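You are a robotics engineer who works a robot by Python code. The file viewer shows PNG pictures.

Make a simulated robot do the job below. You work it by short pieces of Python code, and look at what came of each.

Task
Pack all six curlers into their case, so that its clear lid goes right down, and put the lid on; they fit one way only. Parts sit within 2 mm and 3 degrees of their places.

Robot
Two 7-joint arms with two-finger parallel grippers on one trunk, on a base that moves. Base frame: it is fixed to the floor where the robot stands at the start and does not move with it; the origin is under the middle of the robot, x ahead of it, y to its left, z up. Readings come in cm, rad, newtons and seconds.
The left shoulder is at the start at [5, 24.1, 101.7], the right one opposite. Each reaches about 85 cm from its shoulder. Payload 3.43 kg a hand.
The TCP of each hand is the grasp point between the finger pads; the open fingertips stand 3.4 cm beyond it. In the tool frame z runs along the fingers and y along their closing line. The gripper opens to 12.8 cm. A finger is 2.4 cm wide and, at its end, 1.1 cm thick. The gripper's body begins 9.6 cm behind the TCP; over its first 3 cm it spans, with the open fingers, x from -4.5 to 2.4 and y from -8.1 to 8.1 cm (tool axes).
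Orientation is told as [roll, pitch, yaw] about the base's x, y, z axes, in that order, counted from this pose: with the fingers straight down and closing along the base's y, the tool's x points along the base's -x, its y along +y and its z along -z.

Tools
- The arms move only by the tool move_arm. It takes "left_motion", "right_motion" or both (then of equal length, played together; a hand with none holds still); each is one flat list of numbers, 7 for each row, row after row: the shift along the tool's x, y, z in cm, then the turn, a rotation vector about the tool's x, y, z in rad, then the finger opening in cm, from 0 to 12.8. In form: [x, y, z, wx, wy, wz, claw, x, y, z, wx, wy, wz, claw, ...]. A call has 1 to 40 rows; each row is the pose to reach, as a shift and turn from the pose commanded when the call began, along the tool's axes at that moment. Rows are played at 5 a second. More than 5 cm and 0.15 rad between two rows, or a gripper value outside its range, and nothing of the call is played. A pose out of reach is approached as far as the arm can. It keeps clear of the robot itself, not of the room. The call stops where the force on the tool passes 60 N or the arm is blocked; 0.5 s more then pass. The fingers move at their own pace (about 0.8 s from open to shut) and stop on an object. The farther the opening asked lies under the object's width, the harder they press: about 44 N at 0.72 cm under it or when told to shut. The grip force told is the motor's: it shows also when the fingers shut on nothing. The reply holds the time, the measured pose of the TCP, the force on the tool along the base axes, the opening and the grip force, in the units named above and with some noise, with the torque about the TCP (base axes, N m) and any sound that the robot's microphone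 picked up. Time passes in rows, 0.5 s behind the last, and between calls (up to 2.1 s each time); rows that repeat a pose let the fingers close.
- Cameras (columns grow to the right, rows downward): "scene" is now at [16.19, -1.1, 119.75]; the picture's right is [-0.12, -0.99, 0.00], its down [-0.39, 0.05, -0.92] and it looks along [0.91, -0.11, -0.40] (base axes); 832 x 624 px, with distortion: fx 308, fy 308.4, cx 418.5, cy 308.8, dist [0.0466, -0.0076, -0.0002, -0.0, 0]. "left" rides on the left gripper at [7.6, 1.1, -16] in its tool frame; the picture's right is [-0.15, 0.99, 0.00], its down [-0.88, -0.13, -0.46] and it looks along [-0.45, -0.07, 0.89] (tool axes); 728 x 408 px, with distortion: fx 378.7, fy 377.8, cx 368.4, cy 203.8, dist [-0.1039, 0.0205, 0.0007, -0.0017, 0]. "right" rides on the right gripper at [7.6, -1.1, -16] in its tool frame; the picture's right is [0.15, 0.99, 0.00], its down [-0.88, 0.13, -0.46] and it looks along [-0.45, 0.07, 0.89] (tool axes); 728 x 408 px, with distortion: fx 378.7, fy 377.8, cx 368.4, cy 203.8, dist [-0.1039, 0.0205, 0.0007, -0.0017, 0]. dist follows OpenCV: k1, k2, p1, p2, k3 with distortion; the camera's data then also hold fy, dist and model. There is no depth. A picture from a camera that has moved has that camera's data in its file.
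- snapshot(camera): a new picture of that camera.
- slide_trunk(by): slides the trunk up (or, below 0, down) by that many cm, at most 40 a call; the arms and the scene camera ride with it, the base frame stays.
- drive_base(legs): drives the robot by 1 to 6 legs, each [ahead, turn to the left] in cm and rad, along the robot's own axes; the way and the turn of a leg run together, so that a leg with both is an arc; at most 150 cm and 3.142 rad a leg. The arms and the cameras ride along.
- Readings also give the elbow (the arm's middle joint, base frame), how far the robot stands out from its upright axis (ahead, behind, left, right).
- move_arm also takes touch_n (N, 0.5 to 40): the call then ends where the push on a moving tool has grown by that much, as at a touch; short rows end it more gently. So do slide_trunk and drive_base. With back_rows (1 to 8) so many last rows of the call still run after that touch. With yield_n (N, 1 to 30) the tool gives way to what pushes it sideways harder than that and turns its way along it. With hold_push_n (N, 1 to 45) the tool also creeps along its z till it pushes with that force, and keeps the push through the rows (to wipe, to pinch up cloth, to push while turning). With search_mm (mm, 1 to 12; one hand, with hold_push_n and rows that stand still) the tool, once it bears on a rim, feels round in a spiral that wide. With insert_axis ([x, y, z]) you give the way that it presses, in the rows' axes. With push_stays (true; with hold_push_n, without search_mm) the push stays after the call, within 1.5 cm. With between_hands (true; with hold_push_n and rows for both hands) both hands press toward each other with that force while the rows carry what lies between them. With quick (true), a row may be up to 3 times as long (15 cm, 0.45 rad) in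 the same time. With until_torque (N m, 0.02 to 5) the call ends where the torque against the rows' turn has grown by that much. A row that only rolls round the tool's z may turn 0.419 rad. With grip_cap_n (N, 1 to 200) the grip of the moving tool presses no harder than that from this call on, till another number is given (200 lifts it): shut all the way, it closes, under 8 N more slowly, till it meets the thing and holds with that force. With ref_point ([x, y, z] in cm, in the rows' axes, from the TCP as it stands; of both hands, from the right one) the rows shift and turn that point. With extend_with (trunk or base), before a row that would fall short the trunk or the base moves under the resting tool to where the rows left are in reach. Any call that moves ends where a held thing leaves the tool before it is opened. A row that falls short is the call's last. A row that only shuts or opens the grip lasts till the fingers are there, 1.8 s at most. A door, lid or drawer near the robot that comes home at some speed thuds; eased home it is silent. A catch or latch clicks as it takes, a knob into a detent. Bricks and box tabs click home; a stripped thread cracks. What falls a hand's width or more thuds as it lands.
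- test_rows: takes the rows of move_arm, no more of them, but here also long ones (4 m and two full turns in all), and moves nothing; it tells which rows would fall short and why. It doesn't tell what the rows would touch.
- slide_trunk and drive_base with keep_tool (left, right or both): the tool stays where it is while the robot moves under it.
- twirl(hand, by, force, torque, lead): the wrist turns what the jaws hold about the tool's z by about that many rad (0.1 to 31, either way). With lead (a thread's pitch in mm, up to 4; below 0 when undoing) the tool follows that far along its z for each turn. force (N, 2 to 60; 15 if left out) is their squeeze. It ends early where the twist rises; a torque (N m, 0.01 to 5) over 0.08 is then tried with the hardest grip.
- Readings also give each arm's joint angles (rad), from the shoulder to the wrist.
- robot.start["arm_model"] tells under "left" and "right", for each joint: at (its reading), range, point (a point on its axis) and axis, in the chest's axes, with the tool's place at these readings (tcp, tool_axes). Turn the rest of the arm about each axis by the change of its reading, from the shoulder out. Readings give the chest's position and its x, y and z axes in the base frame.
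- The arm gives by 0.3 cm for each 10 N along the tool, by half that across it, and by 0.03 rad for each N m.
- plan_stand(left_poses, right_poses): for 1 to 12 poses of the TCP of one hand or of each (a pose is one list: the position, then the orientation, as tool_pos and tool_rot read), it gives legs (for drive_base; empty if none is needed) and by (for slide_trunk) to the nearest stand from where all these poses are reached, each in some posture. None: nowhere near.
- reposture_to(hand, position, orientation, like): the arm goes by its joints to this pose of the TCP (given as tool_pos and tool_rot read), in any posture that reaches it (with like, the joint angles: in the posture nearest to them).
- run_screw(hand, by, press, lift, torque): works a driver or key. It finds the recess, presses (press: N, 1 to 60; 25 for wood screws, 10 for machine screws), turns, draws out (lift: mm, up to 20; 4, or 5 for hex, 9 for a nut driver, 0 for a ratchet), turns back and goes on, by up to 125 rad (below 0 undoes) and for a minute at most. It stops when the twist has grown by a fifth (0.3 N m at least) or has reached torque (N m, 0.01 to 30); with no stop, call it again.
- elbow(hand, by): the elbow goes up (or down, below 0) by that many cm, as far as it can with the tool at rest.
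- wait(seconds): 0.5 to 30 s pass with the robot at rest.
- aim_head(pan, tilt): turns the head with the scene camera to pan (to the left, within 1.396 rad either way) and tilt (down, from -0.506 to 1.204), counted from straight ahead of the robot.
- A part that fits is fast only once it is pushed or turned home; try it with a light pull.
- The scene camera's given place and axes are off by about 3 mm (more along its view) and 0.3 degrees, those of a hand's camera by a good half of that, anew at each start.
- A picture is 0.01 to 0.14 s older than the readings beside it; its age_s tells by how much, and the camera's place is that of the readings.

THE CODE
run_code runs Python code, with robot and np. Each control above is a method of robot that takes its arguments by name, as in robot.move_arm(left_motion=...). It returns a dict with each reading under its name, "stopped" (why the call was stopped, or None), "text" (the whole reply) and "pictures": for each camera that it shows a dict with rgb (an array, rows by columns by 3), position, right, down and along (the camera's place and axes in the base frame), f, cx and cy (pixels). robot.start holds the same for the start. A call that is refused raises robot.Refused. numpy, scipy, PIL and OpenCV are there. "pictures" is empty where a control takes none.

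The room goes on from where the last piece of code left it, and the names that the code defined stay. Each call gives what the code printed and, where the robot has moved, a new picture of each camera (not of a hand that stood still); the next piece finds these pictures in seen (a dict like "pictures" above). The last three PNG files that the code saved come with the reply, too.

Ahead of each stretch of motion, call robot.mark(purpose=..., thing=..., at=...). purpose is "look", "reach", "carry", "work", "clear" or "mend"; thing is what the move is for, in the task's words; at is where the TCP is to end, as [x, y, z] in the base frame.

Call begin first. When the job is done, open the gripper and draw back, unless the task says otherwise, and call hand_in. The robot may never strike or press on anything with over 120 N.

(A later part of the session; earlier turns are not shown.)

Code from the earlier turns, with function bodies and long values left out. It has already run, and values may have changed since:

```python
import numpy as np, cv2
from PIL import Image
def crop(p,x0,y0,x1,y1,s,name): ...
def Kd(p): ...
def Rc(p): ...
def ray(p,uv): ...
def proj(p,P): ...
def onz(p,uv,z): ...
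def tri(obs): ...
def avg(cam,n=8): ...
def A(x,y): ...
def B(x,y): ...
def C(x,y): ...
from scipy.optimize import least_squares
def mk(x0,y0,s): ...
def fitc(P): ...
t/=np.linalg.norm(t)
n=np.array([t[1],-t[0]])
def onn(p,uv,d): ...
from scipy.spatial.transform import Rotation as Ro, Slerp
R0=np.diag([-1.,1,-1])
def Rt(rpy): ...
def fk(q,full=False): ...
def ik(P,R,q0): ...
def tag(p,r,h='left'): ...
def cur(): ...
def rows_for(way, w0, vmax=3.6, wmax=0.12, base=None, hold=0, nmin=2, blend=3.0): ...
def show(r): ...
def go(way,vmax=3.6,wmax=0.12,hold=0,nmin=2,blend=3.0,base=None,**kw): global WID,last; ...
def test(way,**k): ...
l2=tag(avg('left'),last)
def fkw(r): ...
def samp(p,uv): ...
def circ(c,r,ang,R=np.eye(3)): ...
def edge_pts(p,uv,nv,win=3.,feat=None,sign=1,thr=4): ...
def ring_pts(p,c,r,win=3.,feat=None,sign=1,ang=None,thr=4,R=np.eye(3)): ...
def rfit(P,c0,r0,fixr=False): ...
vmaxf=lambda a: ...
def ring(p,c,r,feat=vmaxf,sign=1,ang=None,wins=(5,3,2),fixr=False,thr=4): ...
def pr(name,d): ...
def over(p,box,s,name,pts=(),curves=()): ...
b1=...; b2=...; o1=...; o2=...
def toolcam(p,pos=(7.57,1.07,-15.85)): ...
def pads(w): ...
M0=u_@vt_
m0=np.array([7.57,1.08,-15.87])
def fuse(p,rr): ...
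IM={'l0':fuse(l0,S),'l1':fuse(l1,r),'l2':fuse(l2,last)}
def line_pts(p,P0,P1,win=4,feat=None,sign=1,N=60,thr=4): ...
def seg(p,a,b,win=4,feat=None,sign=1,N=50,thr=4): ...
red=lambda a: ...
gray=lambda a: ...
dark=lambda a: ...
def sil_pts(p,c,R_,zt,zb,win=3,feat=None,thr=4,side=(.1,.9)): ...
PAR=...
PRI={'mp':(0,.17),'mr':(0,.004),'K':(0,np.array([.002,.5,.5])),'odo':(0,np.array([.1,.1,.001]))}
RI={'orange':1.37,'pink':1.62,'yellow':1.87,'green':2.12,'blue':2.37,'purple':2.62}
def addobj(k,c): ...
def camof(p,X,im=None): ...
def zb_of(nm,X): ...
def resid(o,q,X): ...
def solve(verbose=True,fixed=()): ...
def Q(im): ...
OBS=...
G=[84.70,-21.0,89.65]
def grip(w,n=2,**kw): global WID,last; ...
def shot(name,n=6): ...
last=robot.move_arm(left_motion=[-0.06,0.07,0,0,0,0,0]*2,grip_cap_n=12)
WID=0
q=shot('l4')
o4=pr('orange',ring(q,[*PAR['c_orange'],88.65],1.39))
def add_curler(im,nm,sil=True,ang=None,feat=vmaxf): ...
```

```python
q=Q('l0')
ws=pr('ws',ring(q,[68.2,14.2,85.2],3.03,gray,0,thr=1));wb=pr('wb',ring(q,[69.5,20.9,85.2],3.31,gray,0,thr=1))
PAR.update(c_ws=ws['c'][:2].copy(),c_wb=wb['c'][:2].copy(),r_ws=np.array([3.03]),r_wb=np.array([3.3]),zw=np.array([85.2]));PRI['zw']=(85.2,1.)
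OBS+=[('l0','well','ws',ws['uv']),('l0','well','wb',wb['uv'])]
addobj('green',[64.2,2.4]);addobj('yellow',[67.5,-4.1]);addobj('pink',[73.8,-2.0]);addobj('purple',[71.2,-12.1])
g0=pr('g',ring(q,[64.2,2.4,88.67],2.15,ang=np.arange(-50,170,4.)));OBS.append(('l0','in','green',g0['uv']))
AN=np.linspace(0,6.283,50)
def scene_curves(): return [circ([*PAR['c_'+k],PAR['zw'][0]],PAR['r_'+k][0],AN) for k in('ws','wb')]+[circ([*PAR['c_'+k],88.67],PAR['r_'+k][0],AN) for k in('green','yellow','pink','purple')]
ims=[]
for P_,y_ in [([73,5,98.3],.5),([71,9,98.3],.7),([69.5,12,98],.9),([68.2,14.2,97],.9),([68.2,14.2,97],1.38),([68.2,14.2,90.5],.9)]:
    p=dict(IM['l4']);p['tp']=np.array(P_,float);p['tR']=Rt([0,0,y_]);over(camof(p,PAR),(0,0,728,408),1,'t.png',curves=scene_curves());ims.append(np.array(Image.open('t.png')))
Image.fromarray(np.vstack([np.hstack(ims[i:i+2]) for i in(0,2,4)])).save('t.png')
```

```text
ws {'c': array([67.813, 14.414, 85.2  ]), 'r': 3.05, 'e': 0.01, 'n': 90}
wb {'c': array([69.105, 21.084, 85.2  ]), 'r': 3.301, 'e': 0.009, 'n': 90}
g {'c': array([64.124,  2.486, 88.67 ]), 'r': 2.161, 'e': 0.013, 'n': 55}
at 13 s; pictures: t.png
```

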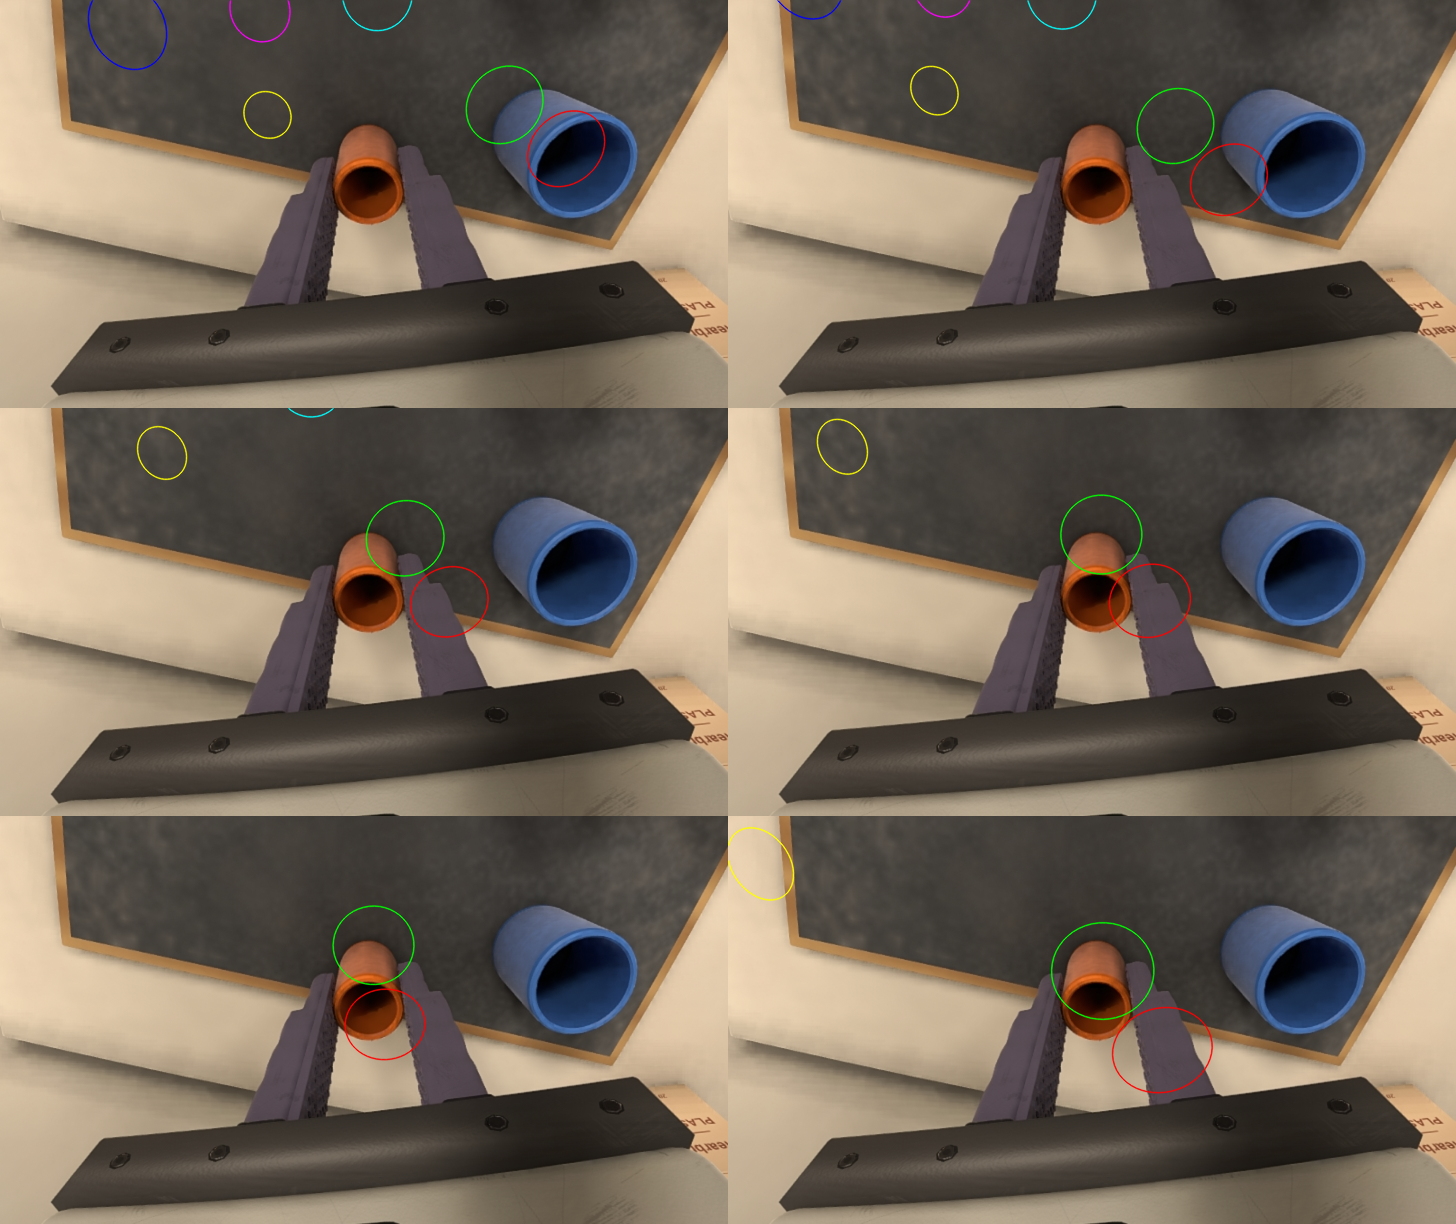

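```python
robot.mark(purpose='carry',thing='orange curler',at=[67.8,14.4,89.9])
q=Q('l4')
go([([84.3,-20.6,97.3],0.03,0),([80.5,-12,98.6],0.2,0),([72.6,4.2,98.3],0.5,0)],base=(q['TP'],q['TR']))
q=shot('l5');print(q['TP'],Ro.from_matrix(q['TR']@R0).as_euler('xyz'))
crop(q,0,0,728,408,2.2,'a.png');crop(q,430,20,650,220,6,'b.png')
```

```text
stop: None | t 15.7 pos [72.64, 4.16, 98.36] rot [0.001, -0.002, 0.498] F [0.0, -0.1, 0.3] T [0.01, 0.04, -0.03] w 3.45 g 11.2 q [2.412, 1.721, -1.977, 1.946, -1.518, 2.012, -1.546] chest [15.28, -6.79, 111.68] {}
[72.60553819  4.18420444 98.36344838] [ 0.00163674 -0.00054745  0.49895448]
at 16 s; pictures: scene, left, a.png, b.png
```

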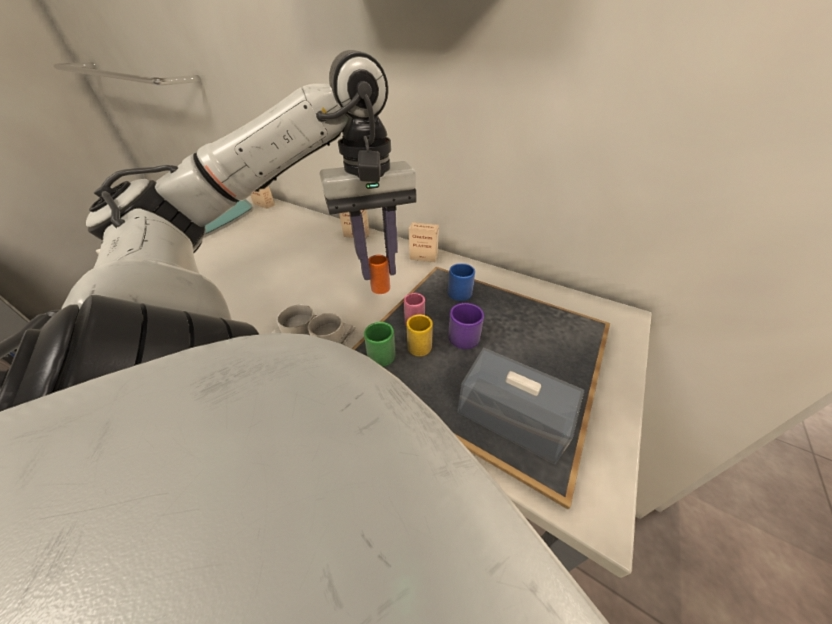

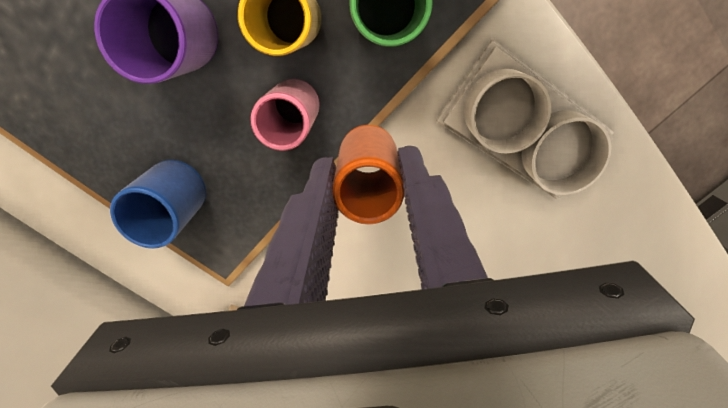

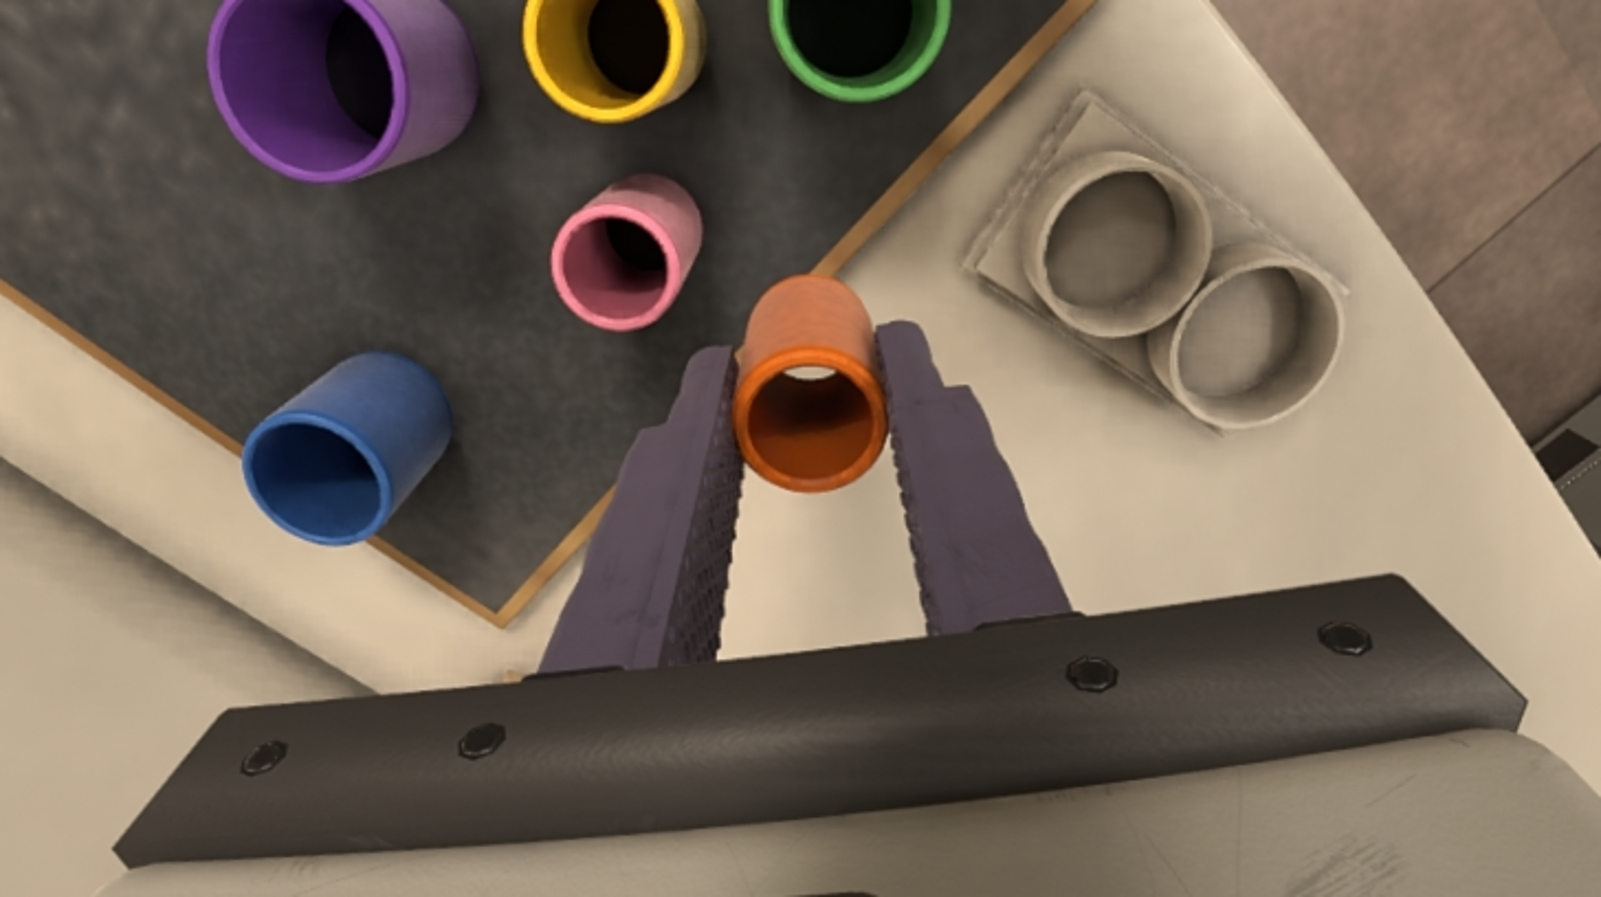

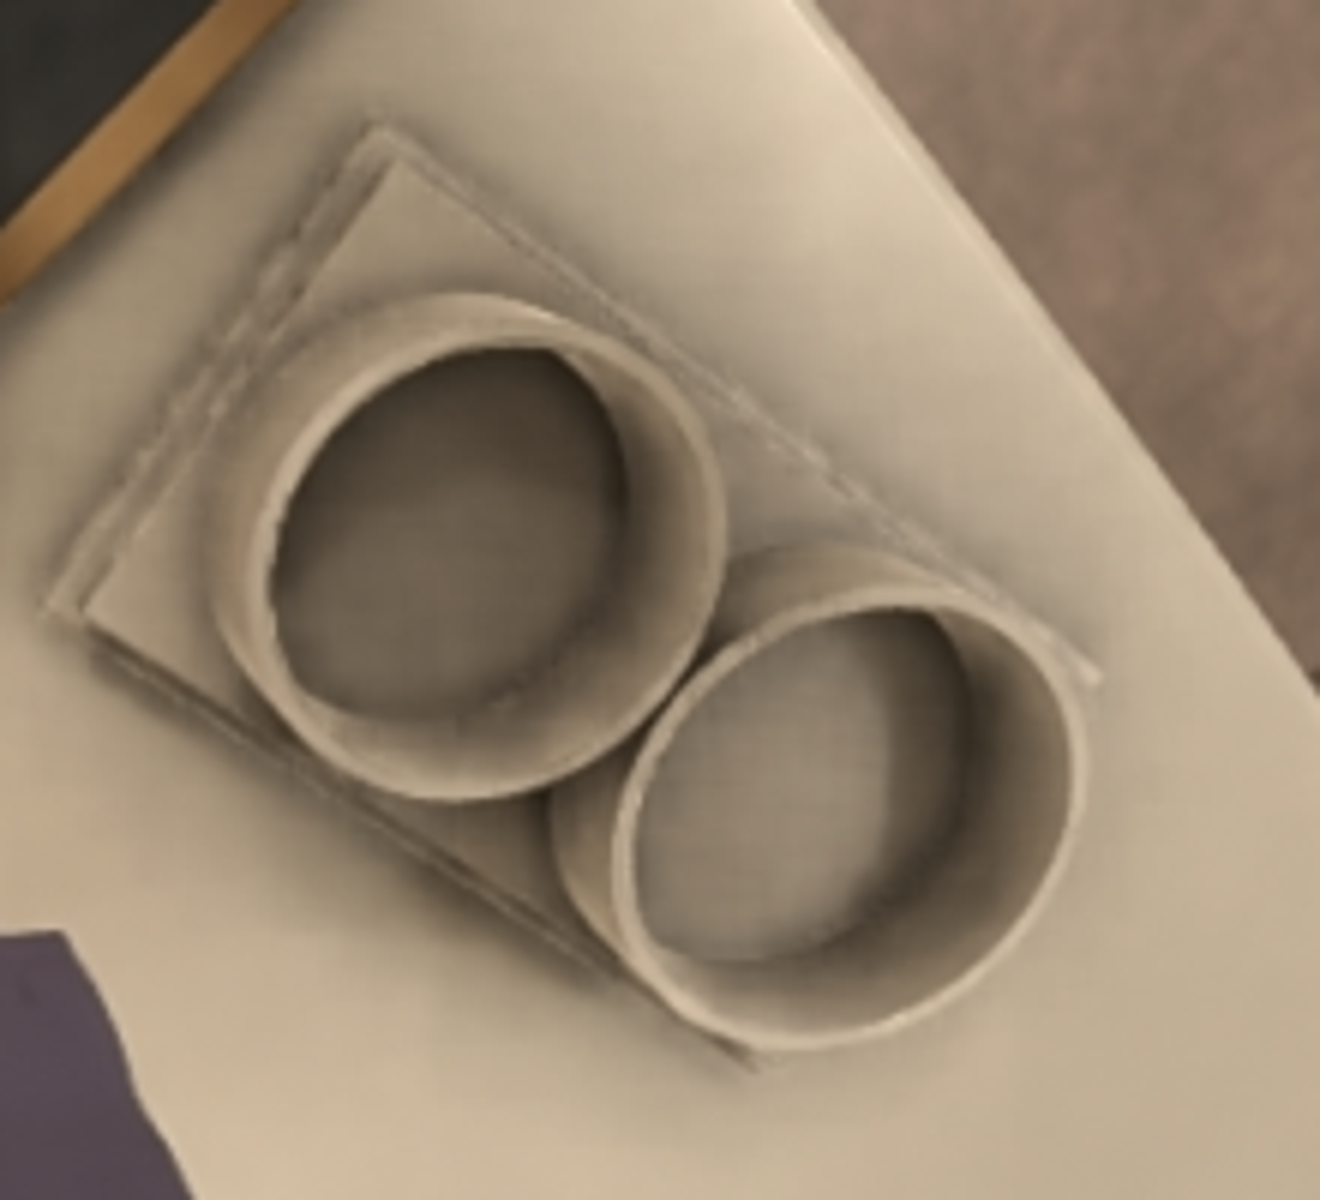

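```python
q=Q('l5');d5=mk(0,0,2.2);zt=88.67
for k,pts in {'pink':[(565,265),(617,216),(666,265),(615,318)],'yellow':[(535,35),(605,108),(668,35),(541,3)],'green':[(785,15),(858,86),(936,10)],'purple':[(221,65),(318,170),(392,80),(352,3)]}.items():
    c_,r_,e_=fitc(onz(q,d5(pts),zt));print(k,c_,r_);PAR['c_'+k]=c_;PAR['r_'+k]=np.array([r_])
for k in('pink','purple','blue'):add_curler('l5',k)
for k in('yellow','green'):add_curler('l5',k,False)
for nm,a_,b_ in [('mB',(108,199),(4,129)),('mB',(222,276),(174,245)),('mL',(278,221),(230,276)),('mL',(480,4),(372,121))]:
    OBS.append(('l5','line',nm,seg(q,a_,b_,4,red,1,40)))
e5=mk(430,20,6)
for k,pts in {'ws':[(262,570),(330,410),(500,337),(715,540),(640,720),(460,790)],'wb':[(622,850),(700,680),(880,597),(1078,760),(960,985),(790,1042)]}.items():
    c_,r_,e_=fitc(onz(q,e5(pts),85.2));d=pr(k,ring(q,[*c_,85.2],r_,gray,0,thr=1,wins=(3,2)));OBS.append(('l5','well',k,d['uv']))
solve()
over(q,(0,0,728,408),2.2,'a.png',[o[3] for o in OBS if o[0]=='l5']);over(q,(430,20,650,220),6,'b.png',[o[3] for o in OBS if o[0]=='l5'])
def tcam(im):
    p=dict(IM[im]);p['tp']=np.zeros(3);p['tR']=np.eye(3);return camof(p,PAR)
for im in('l4','l5'): pr('held',ring(tcam(im),[-.1,0,Q('l4')['TP'][2]-PAR['zm'][0]-PAR['H'][0]],1.4))
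```

```text
pink [73.57829983 -1.86895409] 1.6178030834120745
yellow [67.24310202 -3.98062901] 1.8937292980681921
green [63.99560282  2.59453373] 2.1125325737718055
purple [ 71.03043419 -12.06277217] 2.6455120706126984
l5pink {'c': array([73.608, -1.884, 88.674]), 'r': 1.653, 'e': 0.007, 'n': 90}
l5purple {'c': array([ 71.094, -12.087,  88.674]), 'r': 2.659, 'e': 0.006, 'n': 70}
l5blue {'c': array([ 84.905, -10.385,  88.674]), 'r': 2.403, 'e': 0.013, 'n': 90}
l5yellow {'c': array([67.241, -3.955, 88.674]), 'r': 1.903, 'e': 0.006, 'n': 59}
l5green {'c': array([64.009,  2.591, 88.674]), 'r': 2.149, 'e': 0.006, 'n': 46}
ws {'c': array([67.853, 14.519, 85.2  ]), 'r': 3.07, 'e': 0.008, 'n': 90}
wb {'c': array([69.139, 21.187, 85.2  ]), 'r': 3.324, 'e': 0.006, 'n': 90}
cost 213.4
mp [ 0.0423  0.051  -0.0001] +- [0.0837 0.0831 0.1676]
mr [-0.0026  0.0039 -0.0023] +- [0.0008 0.0009 0.002 ]
K [-0.0043 -0.1102  0.2232] +- [0.0013 0.3539 0.4237]
ma [-0.386] +- [0.0019]
zm [82.6892] +- [0.1792]
H [6.0806] +- [0.0158]
wall [0.3832] +- [0.0034]
fa [-0.3865] +- [0.002]
mR [-6.7298] +- [0.1297]
mL [31.6905] +- [0.1297]
mB [88.6378] +- [0.0988]
mF [52.1348] +- [0.0785]
odo [-0.0403  0.0465  0.0002] +- [0.0816 0.082  0.0008]
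c_orange [ 84.7286 -20.9347] +- [0.0948 0.0959]
r_orange [1.3999] +- [0.0039]
c_blue [ 84.9484 -10.2855] +- [0.0925 0.0946]
r_blue [2.4078] +- [0.0052]
p_l0 [-0.0145  0.0168  0.0295  0.0008  0.0002 -0.0001] +- 
p_l1 [ 0.0325 -0.0208  0.0098 -0.0005 -0.001   0.0003] +- 
p_l2 [-0.0311  0.0002  0.0026 -0.0005  0.0014 -0.0004] +- 
p_l3 [ 0.0043  0.0091  0.0182  0.0004  0.0002 -0.0005] +- 
p_l4 [-0.0439  0.002   0.031   0.0002  0.0004 -0.0003] +- 
c_ws [67.9196 14.5039] +- [0.0899 0.0917]
c_wb [69.1966 21.1892] +- [0.0979 0.1001]
r_ws [3.0689] +- [0.008]
r_wb [3.3223] +- [0.0088]
zw [85.1781] +- [0.1801]
c_green [64.1256  2.5707] +- [0.079  0.0806]
r_green [2.1401] +- [0.0094]
c_yellow [67.3563 -3.93  ] +- [0.0779 0.0794]
r_yellow [1.8922] +- [0.0076]
c_pink [73.6878 -1.8576] +- [0.0824 0.0851]
r_pink [1.6478] +- [0.0056]
c_purple [ 71.2238 -12.0182] +- [0.0795 0.0811]
r_purple [2.6371] +- [0.008]
p_l5 [ 0.0529 -0.0073 -0.091  -0.0006 -0.0014  0.0011] +- 
[('l2', 'bot', 'blue', 0.39), ('l3', 'side', 'orange', 0.37), ('l4', 'side', 'blue', 0.31), ('l5', 'bot', 'purple', 0.52), ('l5', 'bot', 'blue', 0.48), ('l5', 'line', 'mB', 0.39)]
held {'c': array([-0.165,  0.015,  0.852]), 'r': 1.408, 'e': 0.009, 'n': 90}
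held {'c': array([-0.153,  0.018,  0.852]), 'r': 1.413, 'e': 0.012, 'n': 90}
at 16 s; pictures: a.png, b.png
```

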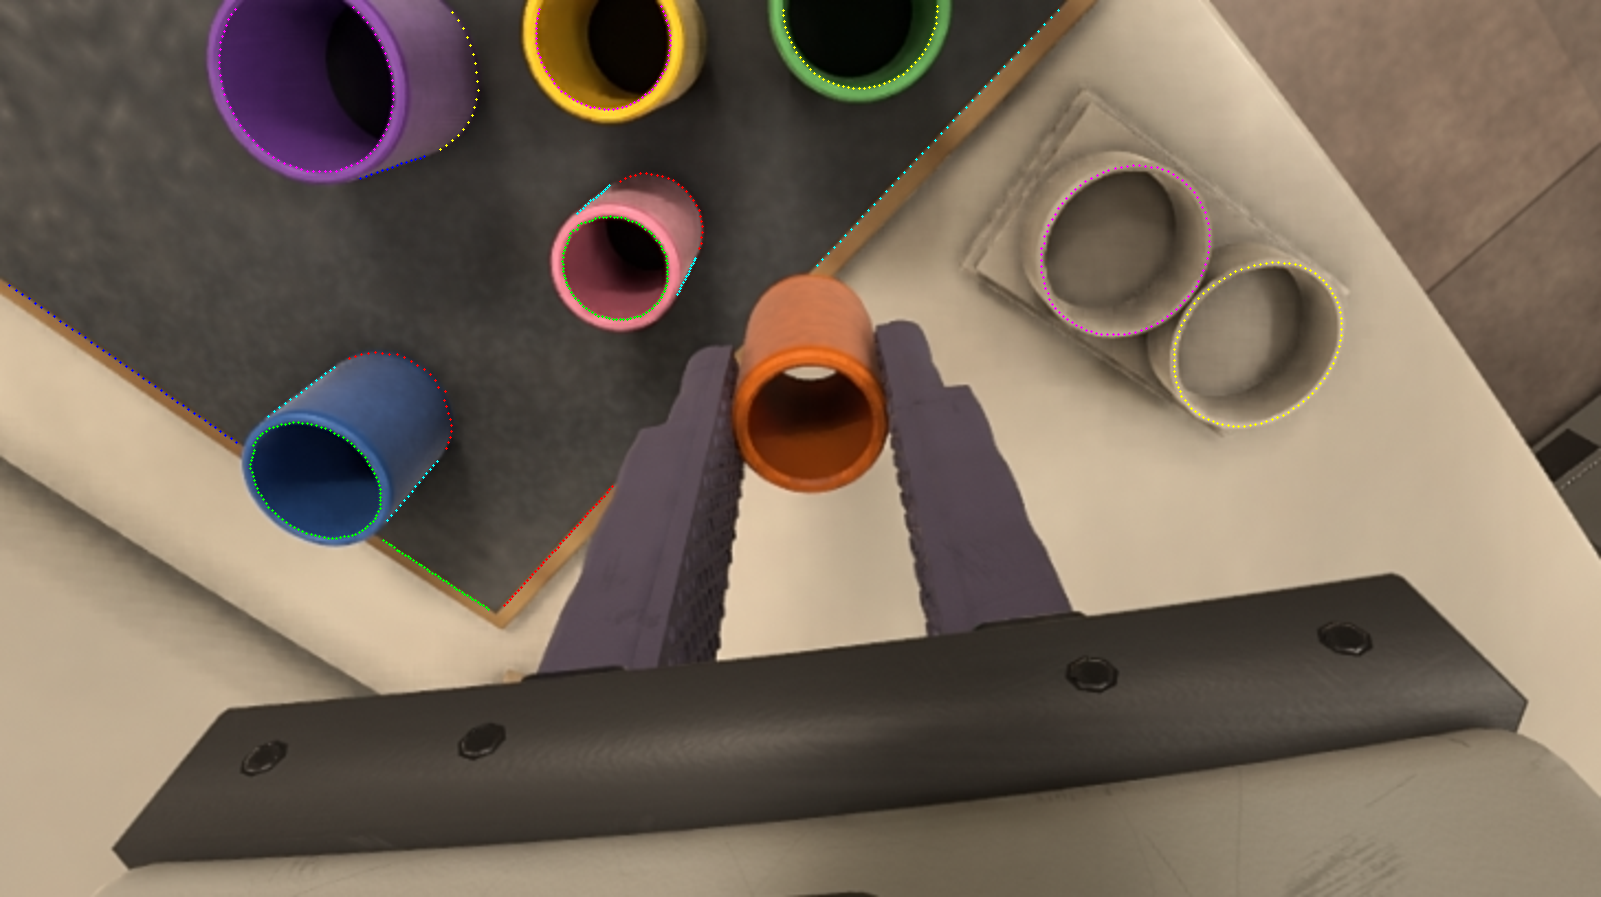

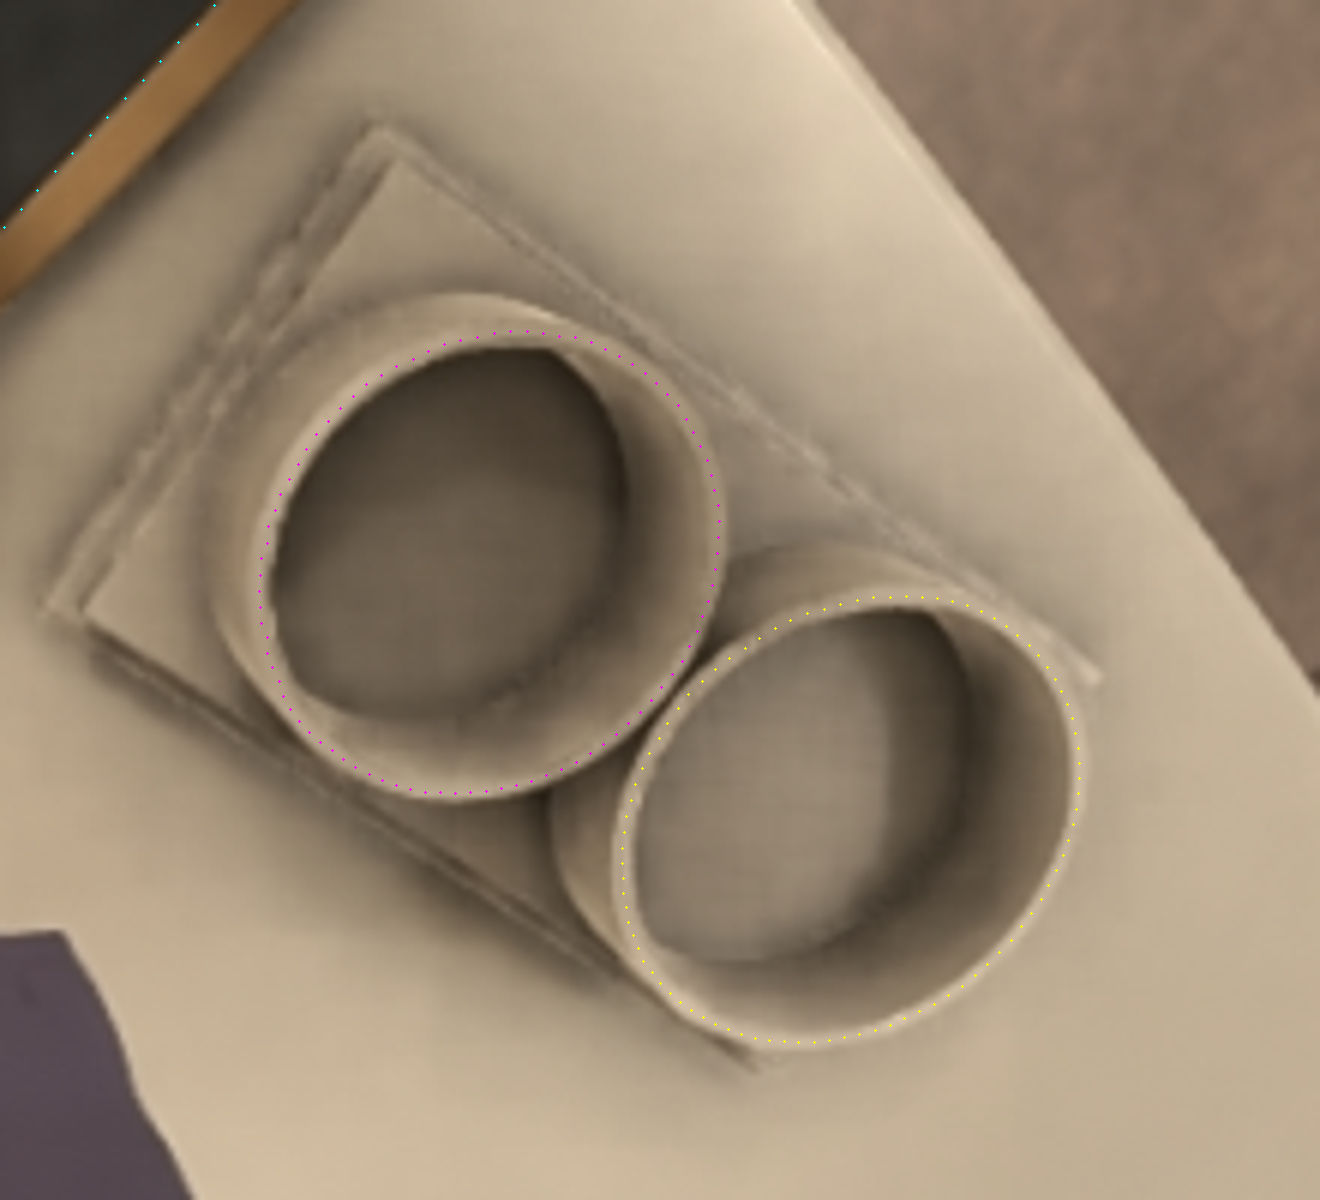

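```python
q=Q('l5')
for z in(82.4,82.7,83.0):
    print(z,np.round(np.linalg.norm(onz(q,e5([(555,352),(625,480),(600,615),(500,700),(320,702)]),z)[:,:2]-PAR['c_ws'],axis=1),2),np.round(np.linalg.norm(onz(q,e5([(935,617),(968,720),(940,840),(850,925),(750,960)]),z)[:,:2]-PAR['c_wb'],axis=1),2))
yaw=0.7;off=Rt([0,0,yaw])@np.array([-.155,.017,0]);tg=PAR['c_ws']-off[:2];print(tg)
go([([tg[0]+.2,tg[1]-.5,95.3],yaw,0),([*tg,90.4],yaw,0)],vmax=2.6,base=(q['TP'],q['TR']),blend=2)
q=shot('l6');print(q['TP'],Ro.from_matrix(q['TR']@R0).as_euler('xyz'))
crop(q,270,70,520,280,6,'a.png')
```

```text
82.4 [2.88 2.95 3.12 3.01 2.89] [3.2  3.21 3.36 3.29 3.25]
82.7 [2.85 2.83 2.96 2.87 2.85] [3.13 3.05 3.14 3.08 3.1 ]
83.0 [2.83 2.72 2.81 2.74 2.82] [3.08 2.89 2.93 2.88 2.96]
[67.8119656  14.39101843]
stop: None | t 17.9 pos [67.98, 14.34, 90.4] rot [0.002, -0.002, 0.697] F [0.1, 0.7, 0.7] T [0.01, 0.0, 0.03] w 3.42 g 10.0 q [1.67, 2.145, -1.522, 2.149, -1.546, 1.712, -1.604] chest [15.19, -6.73, 111.26] {}
[67.87476289 14.37363708 90.41217449] [ 0.00187437 -0.00234403  0.69786653]
at 18 s; pictures: scene, left, a.png
```

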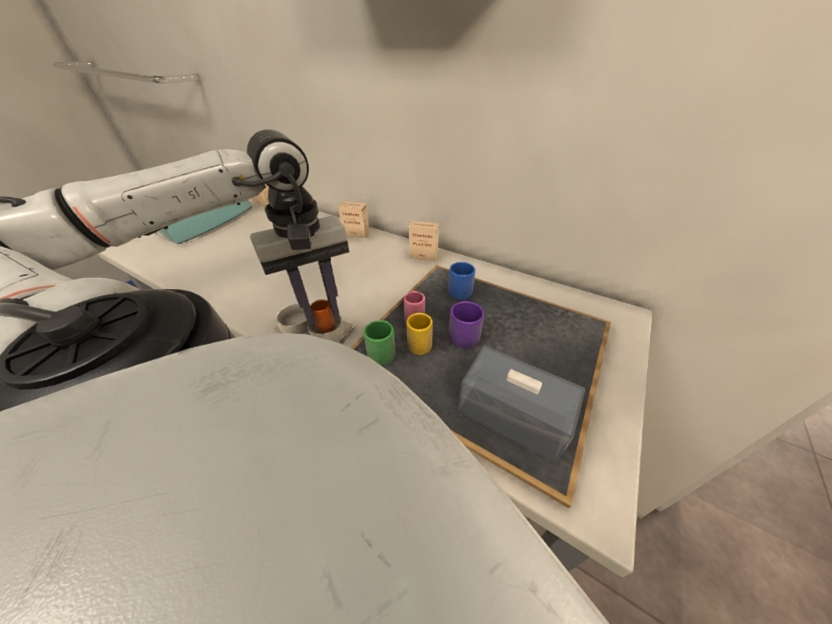

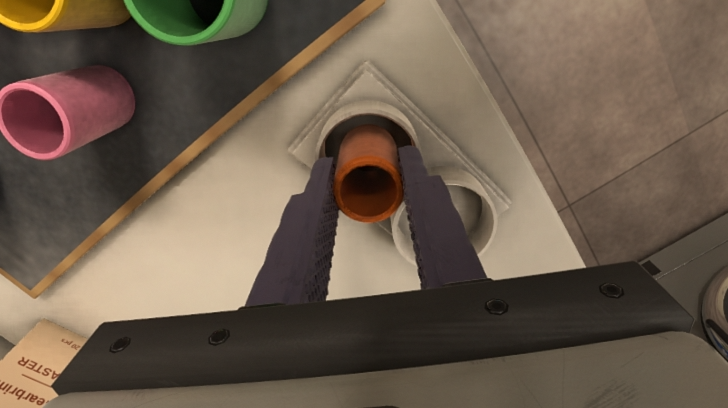

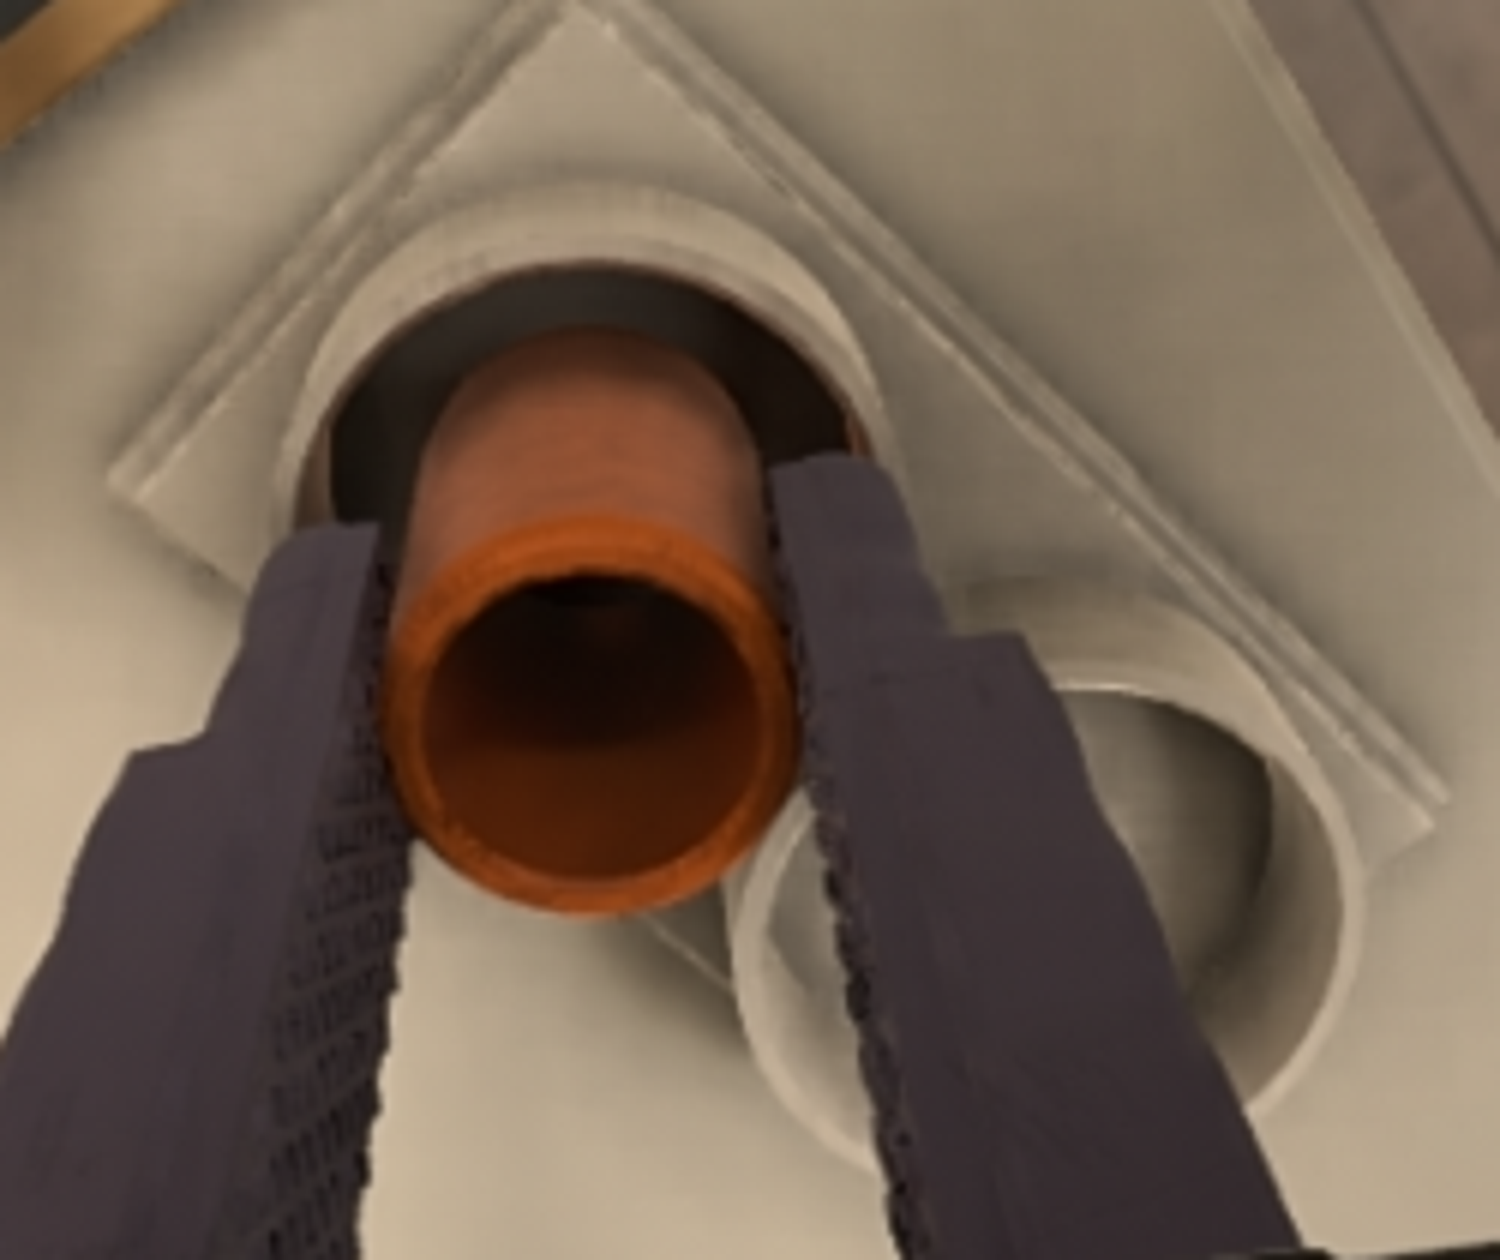

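```python
def occl(im,held=None,extra=(),dil=3):
    tc=tcam(im);w=IM[im]['rr']['left_width'];m=np.zeros((408,728),np.uint8)
    def hull(cam,P): cv2.fillConvexPoly(m,cv2.convexHull(np.round(proj(cam,P)).astype(np.int32)),1)
    for s in(1,-1):
        hull(tc,[[x,s*(w/2+y),z] for x in(-1.25,1.25) for y in(0,1.25) for z in(3.45,-1)])
        hull(tc,[[x,s*(w/2+y),z] for x in(-1.25,1.25) for y in(0,1.85) for z in(0.3,-8)])
    cv2.fillPoly(m,[np.array([[45,408],[50,385],[100,318],[640,258],[728,340],[728,408]])],1)
    if held is not None: c,R_=held;hull(tc,np.vstack([circ(c,R_,AN),circ(np.array(c)+[0,0,6.2],R_,AN)]))
    for P in extra: hull(Q(im),P)
    return cv2.dilate(m,cv2.getStructuringElement(cv2.MORPH_ELLIPSE,(2*dil+1,2*dil+1)))
def vis(uv,m): i=np.round(uv).astype(int);i[:,0]=i[:,0].clip(0,727);i[:,1]=i[:,1].clip(0,407);return uv[m[i[:,1],i[:,0]]==0]
def cyl(nm): 
    R_=PAR['r_'+nm.split('@')[0]][0]+.38;zb=zb_of(nm,PAR);return np.vstack([circ([*PAR['c_'+nm],z],R_,AN) for z in(zb,zb+6.15)])
def mring(im,c,r,m,feat=vmaxf,sign=1,wins=(5,3,2),fixr=False,thr=4,cam=None):
    q=cam or Q(im);c=np.array(c,float);r0=r
    for j,w in enumerate(wins):
        uv=vis(ring_pts(q,c,r,w,feat,sign,np.arange(0,360,3.),thr),m);c[:2],r,e=rfit(onz(q,uv,c[2]),c,r,fixr or j==0)
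    return dict(c=np.round(c,3),r=round(float(r),3),e=round(float(e),3),n=len(uv),uv=uv)
def infov(q,P):
    c=(np.array(P)-q['position'])@Rc(q);return (c[:,2]>1)&(np.abs(c[:,0]/c[:,2])<1.1)&(np.abs(c[:,1]/c[:,2])<.62)
def add_mat(im,m):
    q=Q(im);a=PAR['ma'][0];nn=np.array([np.cos(a),np.sin(a)]);tt=np.array([-np.sin(a),np.cos(a)]);g=lambda k:PAR[k][0]
    cs={k:np.r_[g(k[0])*nn+g(k[1])*tt,g('zm')] for k in[('mB','mR'),('mF','mR'),('mF','mL'),('mB','mL')]};cs=list(cs.values())
    for nm,i in(('mR',0),('mF',1),('mL',2),('mB',3)):
        P=np.linspace(cs[i],cs[(i+1)%4],80)[2:-2];P=P[infov(q,P)]
        if len(P)<6: continue
        uv=vis(line_pts(q,P[0],P[-1],5,red,1,50,8),m)
        if len(uv)>10:
            e=resid((im,'line',nm,uv),q,PAR);uv=uv[np.abs(e-np.median(e))<1.5];OBS.append((im,'line',nm,uv));print(nm,len(uv),round(np.median(e),2))
ONMAT=['pink','yellow','green','blue','purple']
def others(im,skip=()):
    q=Q(im);return [cyl(k) for k in ONMAT+PLACED if k not in skip and infov(q,cyl(k)).any()]
PLACED=[]
held=([-.155,.017,.85],1.78)
m=occl('l6',held,others('l6'));add_mat('l6',m)
m=occl('l6',held,dil=5)
for k in('ws','wb'):
    d=pr(k,mring('l6',[*PAR['c_'+k],PAR['zw'][0]],PAR['r_'+k][0],m,gray,0,thr=1,fixr=True))
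    if k=='wb':OBS.append(('l6','well',k,d['uv']))
di=pr('ws in',mring('l6',[*PAR['c_ws'],PAR['zw'][0]],2.95,m,gray,1,fixr=False))
add_curler('l6','pink');solve()
q=Q('l6');h=pr('held',ring(tcam('l6'),held[0],1.4));print('held world',q['TP']+q['TR']@h['c'],'well',PAR['c_ws'])
di=pr('ws in',mring('l6',[*PAR['c_ws'],PAR['zw'][0]],2.95,m,gray,1,fixr=True))
over(q,(0,0,728,408),2.2,'a.png',[o[3] for o in OBS if o[0]=='l6']+[di['uv']])
```

```text
mL 50 1.49
mB 34 4.65
ws {'c': array([68.064, 14.565, 85.178]), 'r': 3.069, 'e': 0.006, 'n': 44}
wb {'c': array([69.361, 21.21 , 85.178]), 'r': 3.322, 'e': 0.009, 'n': 54}
ws in {'c': array([68.039, 14.528, 85.178]), 'r': 2.951, 'e': 0.011, 'n': 44}
l6pink {'c': array([73.736, -1.763, 88.77 ]), 'r': 1.643, 'e': 0.005, 'n': 82}
cost 298.7
mp [ 0.1045  0.0654 -0.0015] +- [0.0784 0.0784 0.1676]
mr [-0.004   0.005  -0.0016] +- [0.0007 0.0009 0.0019]
K [-0.0009 -0.1674  0.1557] +- [0.0012 0.3474 0.4199]
ma [-0.3875] +- [0.0018]
zm [82.6424] +- [0.1776]
H [6.059] +- [0.0146]
wall [0.3856] +- [0.0032]
fa [-0.3875] +- [0.0019]
mR [-6.5335] +- [0.1099]
mL [31.81] +- [0.1134]
mB [88.5611] +- [0.0934]
mF [52.0745] +- [0.0659]
odo [-0.0038  0.0726 -0.0003] +- [0.0785 0.0791 0.0008]
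c_orange [ 84.6903 -20.8982] +- [0.0911 0.0936]
r_orange [1.3981] +- [0.0038]
c_blue [ 84.9231 -10.255 ] +- [0.0896 0.0928]
r_blue [2.4075] +- [0.0049]
p_l0 [-0.0014  0.0261  0.0562 -0.0005 -0.0007 -0.0007] +- 
p_l1 [ 0.0022 -0.0081 -0.0102 -0.0008 -0.0009 -0.0002] +- 
p_l2 [-0.0186 -0.0079 -0.0067 -0.0005  0.001  -0.0005] +- 
p_l3 [ 0.0206  0.0103  0.0022  0.0002 -0.0004 -0.0007] +- 
p_l4 [-0.0285 -0.0007  0.0168  0.0002 -0.0002 -0.0004] +- 
c_ws [67.9163 14.5226] +- [0.0846 0.087 ]
c_wb [69.2136 21.1773] +- [0.0926 0.0954]
r_ws [3.0618] +- [0.0078]
r_wb [3.3154] +- [0.008]
zw [85.1269] +- [0.1781]
c_green [64.1102  2.6264] +- [0.0727 0.075 ]
r_green [2.13] +- [0.0093]
c_yellow [67.318  -3.8777] +- [0.072  0.0744]
r_yellow [1.8922] +- [0.0076]
c_pink [73.635  -1.8073] +- [0.078  0.0815]
r_pink [1.6449] +- [0.0046]
c_purple [ 71.1776 -11.9729] +- [0.074  0.0766]
r_purple [2.639] +- [0.0079]
p_l5 [ 0.0659  0.0408 -0.0914 -0.0026 -0.0041  0.0003] +- 
p_l6 [-0.04   -0.0605  0.0334  0.0011  0.0063  0.0023] +- 
[('l2', 'bot', 'blue', 0.42), ('l3', 'side', 'orange', 0.32), ('l5', 'bot', 'pink', 0.4), ('l5', 'bot', 'purple', 0.44), ('l5', 'bot', 'blue', 0.4), ('l5', 'line', 'mB', 0.59), ('l5', 'line', 'mL', 0.32), ('l6', 'line', 'mB', 0.48), ('l6', 'bot', 'pink', 0.35)]
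held {'c': array([-0.019,  0.067,  0.85 ]), 'r': 1.384, 'e': 0.006, 'n': 90}
held world [67.80122094 14.38005132 89.59605653] well [67.91625504 14.52262694]
ws in {'c': array([67.909, 14.472, 85.127]), 'r': 2.95, 'e': 0.009, 'n': 44}
at 18 s; pictures: a.png
```

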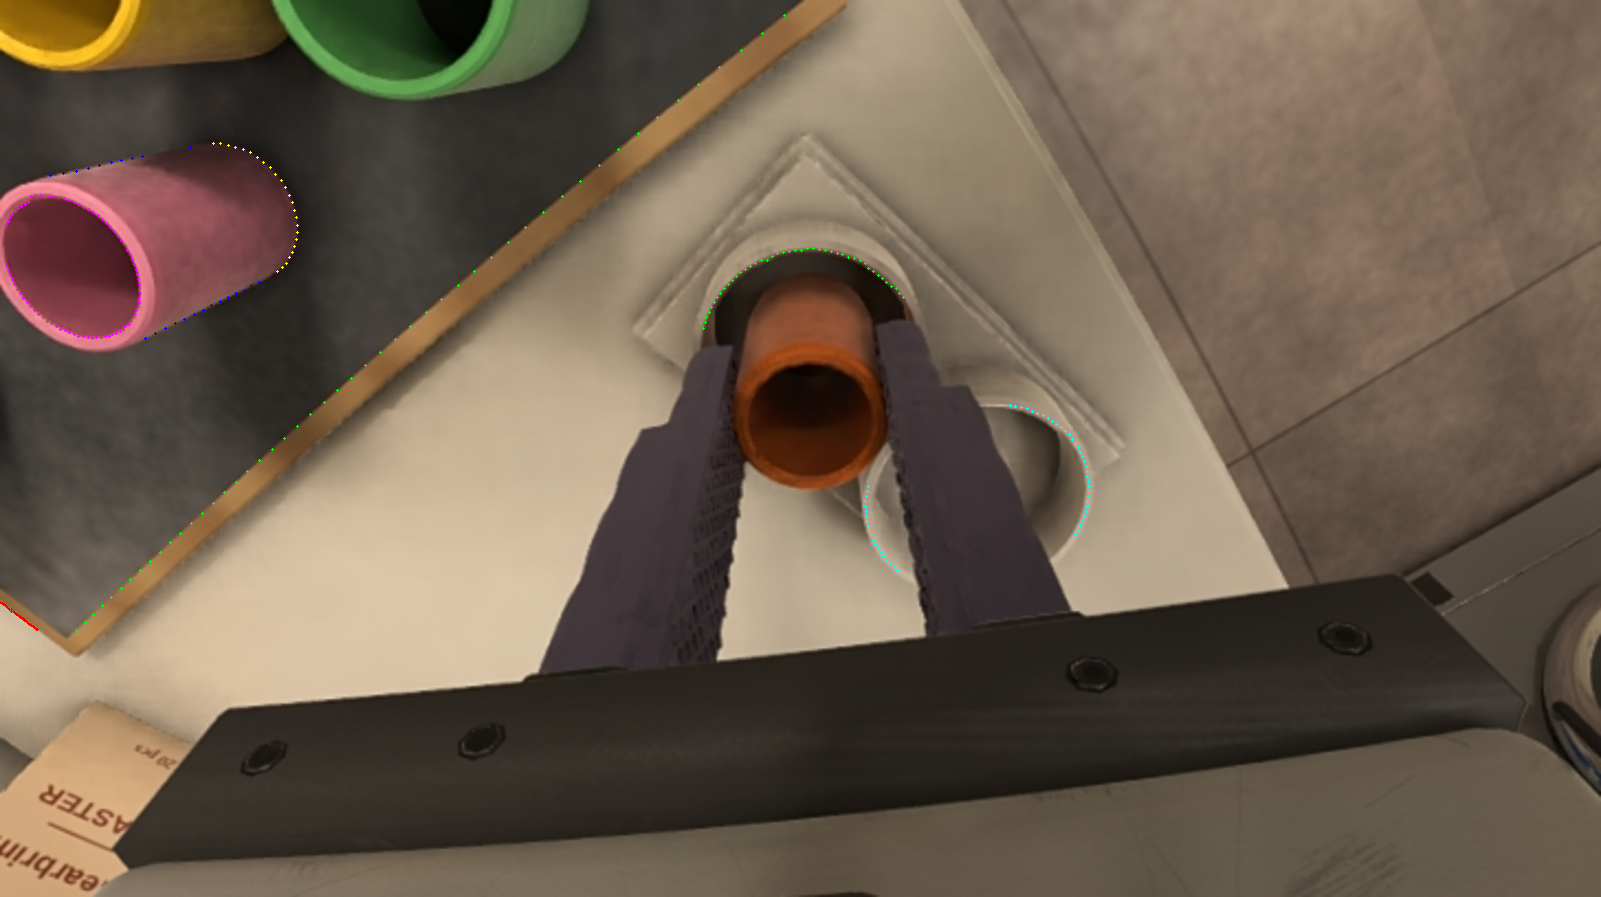

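```python
for im in IM: PRI['p_'+im]=(0,np.array([.08]*3+[.003]*3))
solve()
ims=[np.array(Image.fromarray(np.clip(IM[k]['rgbf']*g,0,255).astype(np.uint8)).crop((320,115,420,235)).resize((600,720),Image.BICUBIC)) for k,g in(('l4',1.2),('l5',1.2),('l6',1.5))]
im=np.hstack(ims)
for y in(58,256,307,620,655): im[y,::4]=[0,255,0]
Image.fromarray(im).save('a.png')
```

```text
cost 247.6
mp [ 0.0833  0.0354 -0.0016] +- [0.0927 0.0913 0.1676]
mr [-0.0032  0.0046 -0.0014] +- [0.0013 0.0014 0.0022]
K [-0.0026 -0.2399  0.2107] +- [0.0013 0.3591 0.433 ]
ma [-0.3872] +- [0.0021]
zm [82.6656] +- [0.1825]
H [6.0662] +- [0.0167]
wall [0.3859] +- [0.0033]
fa [-0.3877] +- [0.0022]
mR [-6.6301] +- [0.1368]
mL [31.7675] +- [0.138]
mB [88.6075] +- [0.1148]
mF [52.1067] +- [0.0829]
odo [0.0102 0.0559 0.0002] +- [0.0849 0.0848 0.0009]
c_orange [ 84.7148 -20.9417] +- [0.1109 0.109 ]
r_orange [1.3997] +- [0.0041]
c_blue [ 84.9456 -10.2907] +- [0.1088 0.1079]
r_blue [2.4086] +- [0.0057]
p_l0 [ 0.0065  0.0358  0.0327 -0.0003 -0.0001 -0.0008] +- 
p_l1 [-0.0136 -0.0045  0.0103 -0.0015 -0.0021  0.    ] +- 
p_l2 [ 0.0012 -0.0017  0.0085 -0.0009  0.0022 -0.0006] +- 
p_l3 [ 0.0242  0.0086  0.0198 -0.0001 -0.0003 -0.0008] +- 
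p_l4 [-0.0243 -0.0018  0.0339 -0.0001 -0.     -0.0004] +- 
c_ws [67.9503 14.4911] +- [0.1014 0.1028]
c_wb [69.2426 21.1575] +- [0.1101 0.1121]
r_ws [3.0635] +- [0.0085]
r_wb [3.3204] +- [0.009]
zw [85.1165] +- [0.1826]
c_green [64.1322  2.5902] +- [0.0882 0.0898]
r_green [2.1306] +- [0.0096]
c_yellow [67.3402 -3.8979] +- [0.0878 0.089 ]
r_yellow [1.8883] +- [0.0079]
c_pink [73.6619 -1.8384] +- [0.0947 0.0961]
r_pink [1.6419] +- [0.0049]
c_purple [ 71.1943 -11.9811] +- [0.0907 0.0915]
r_purple [2.634] +- [0.0086]
p_l5 [ 0.0443  0.0345 -0.1407 -0.0018 -0.006   0.0004] +- 
p_l6 [-0.0381 -0.0708  0.0362  0.0005  0.01    0.003 ] +- 
[('l2', 'bot', 'blue', 0.39), ('l3', 'side', 'orange', 0.34), ('l5', 'bot', 'pink', 0.4), ('l5', 'bot', 'purple', 0.53), ('l5', 'bot', 'blue', 0.48), ('l5', 'line', 'mL', 0.37), ('l6', 'bot', 'pink', 0.4)]
at 18 s; pictures: a.png
```

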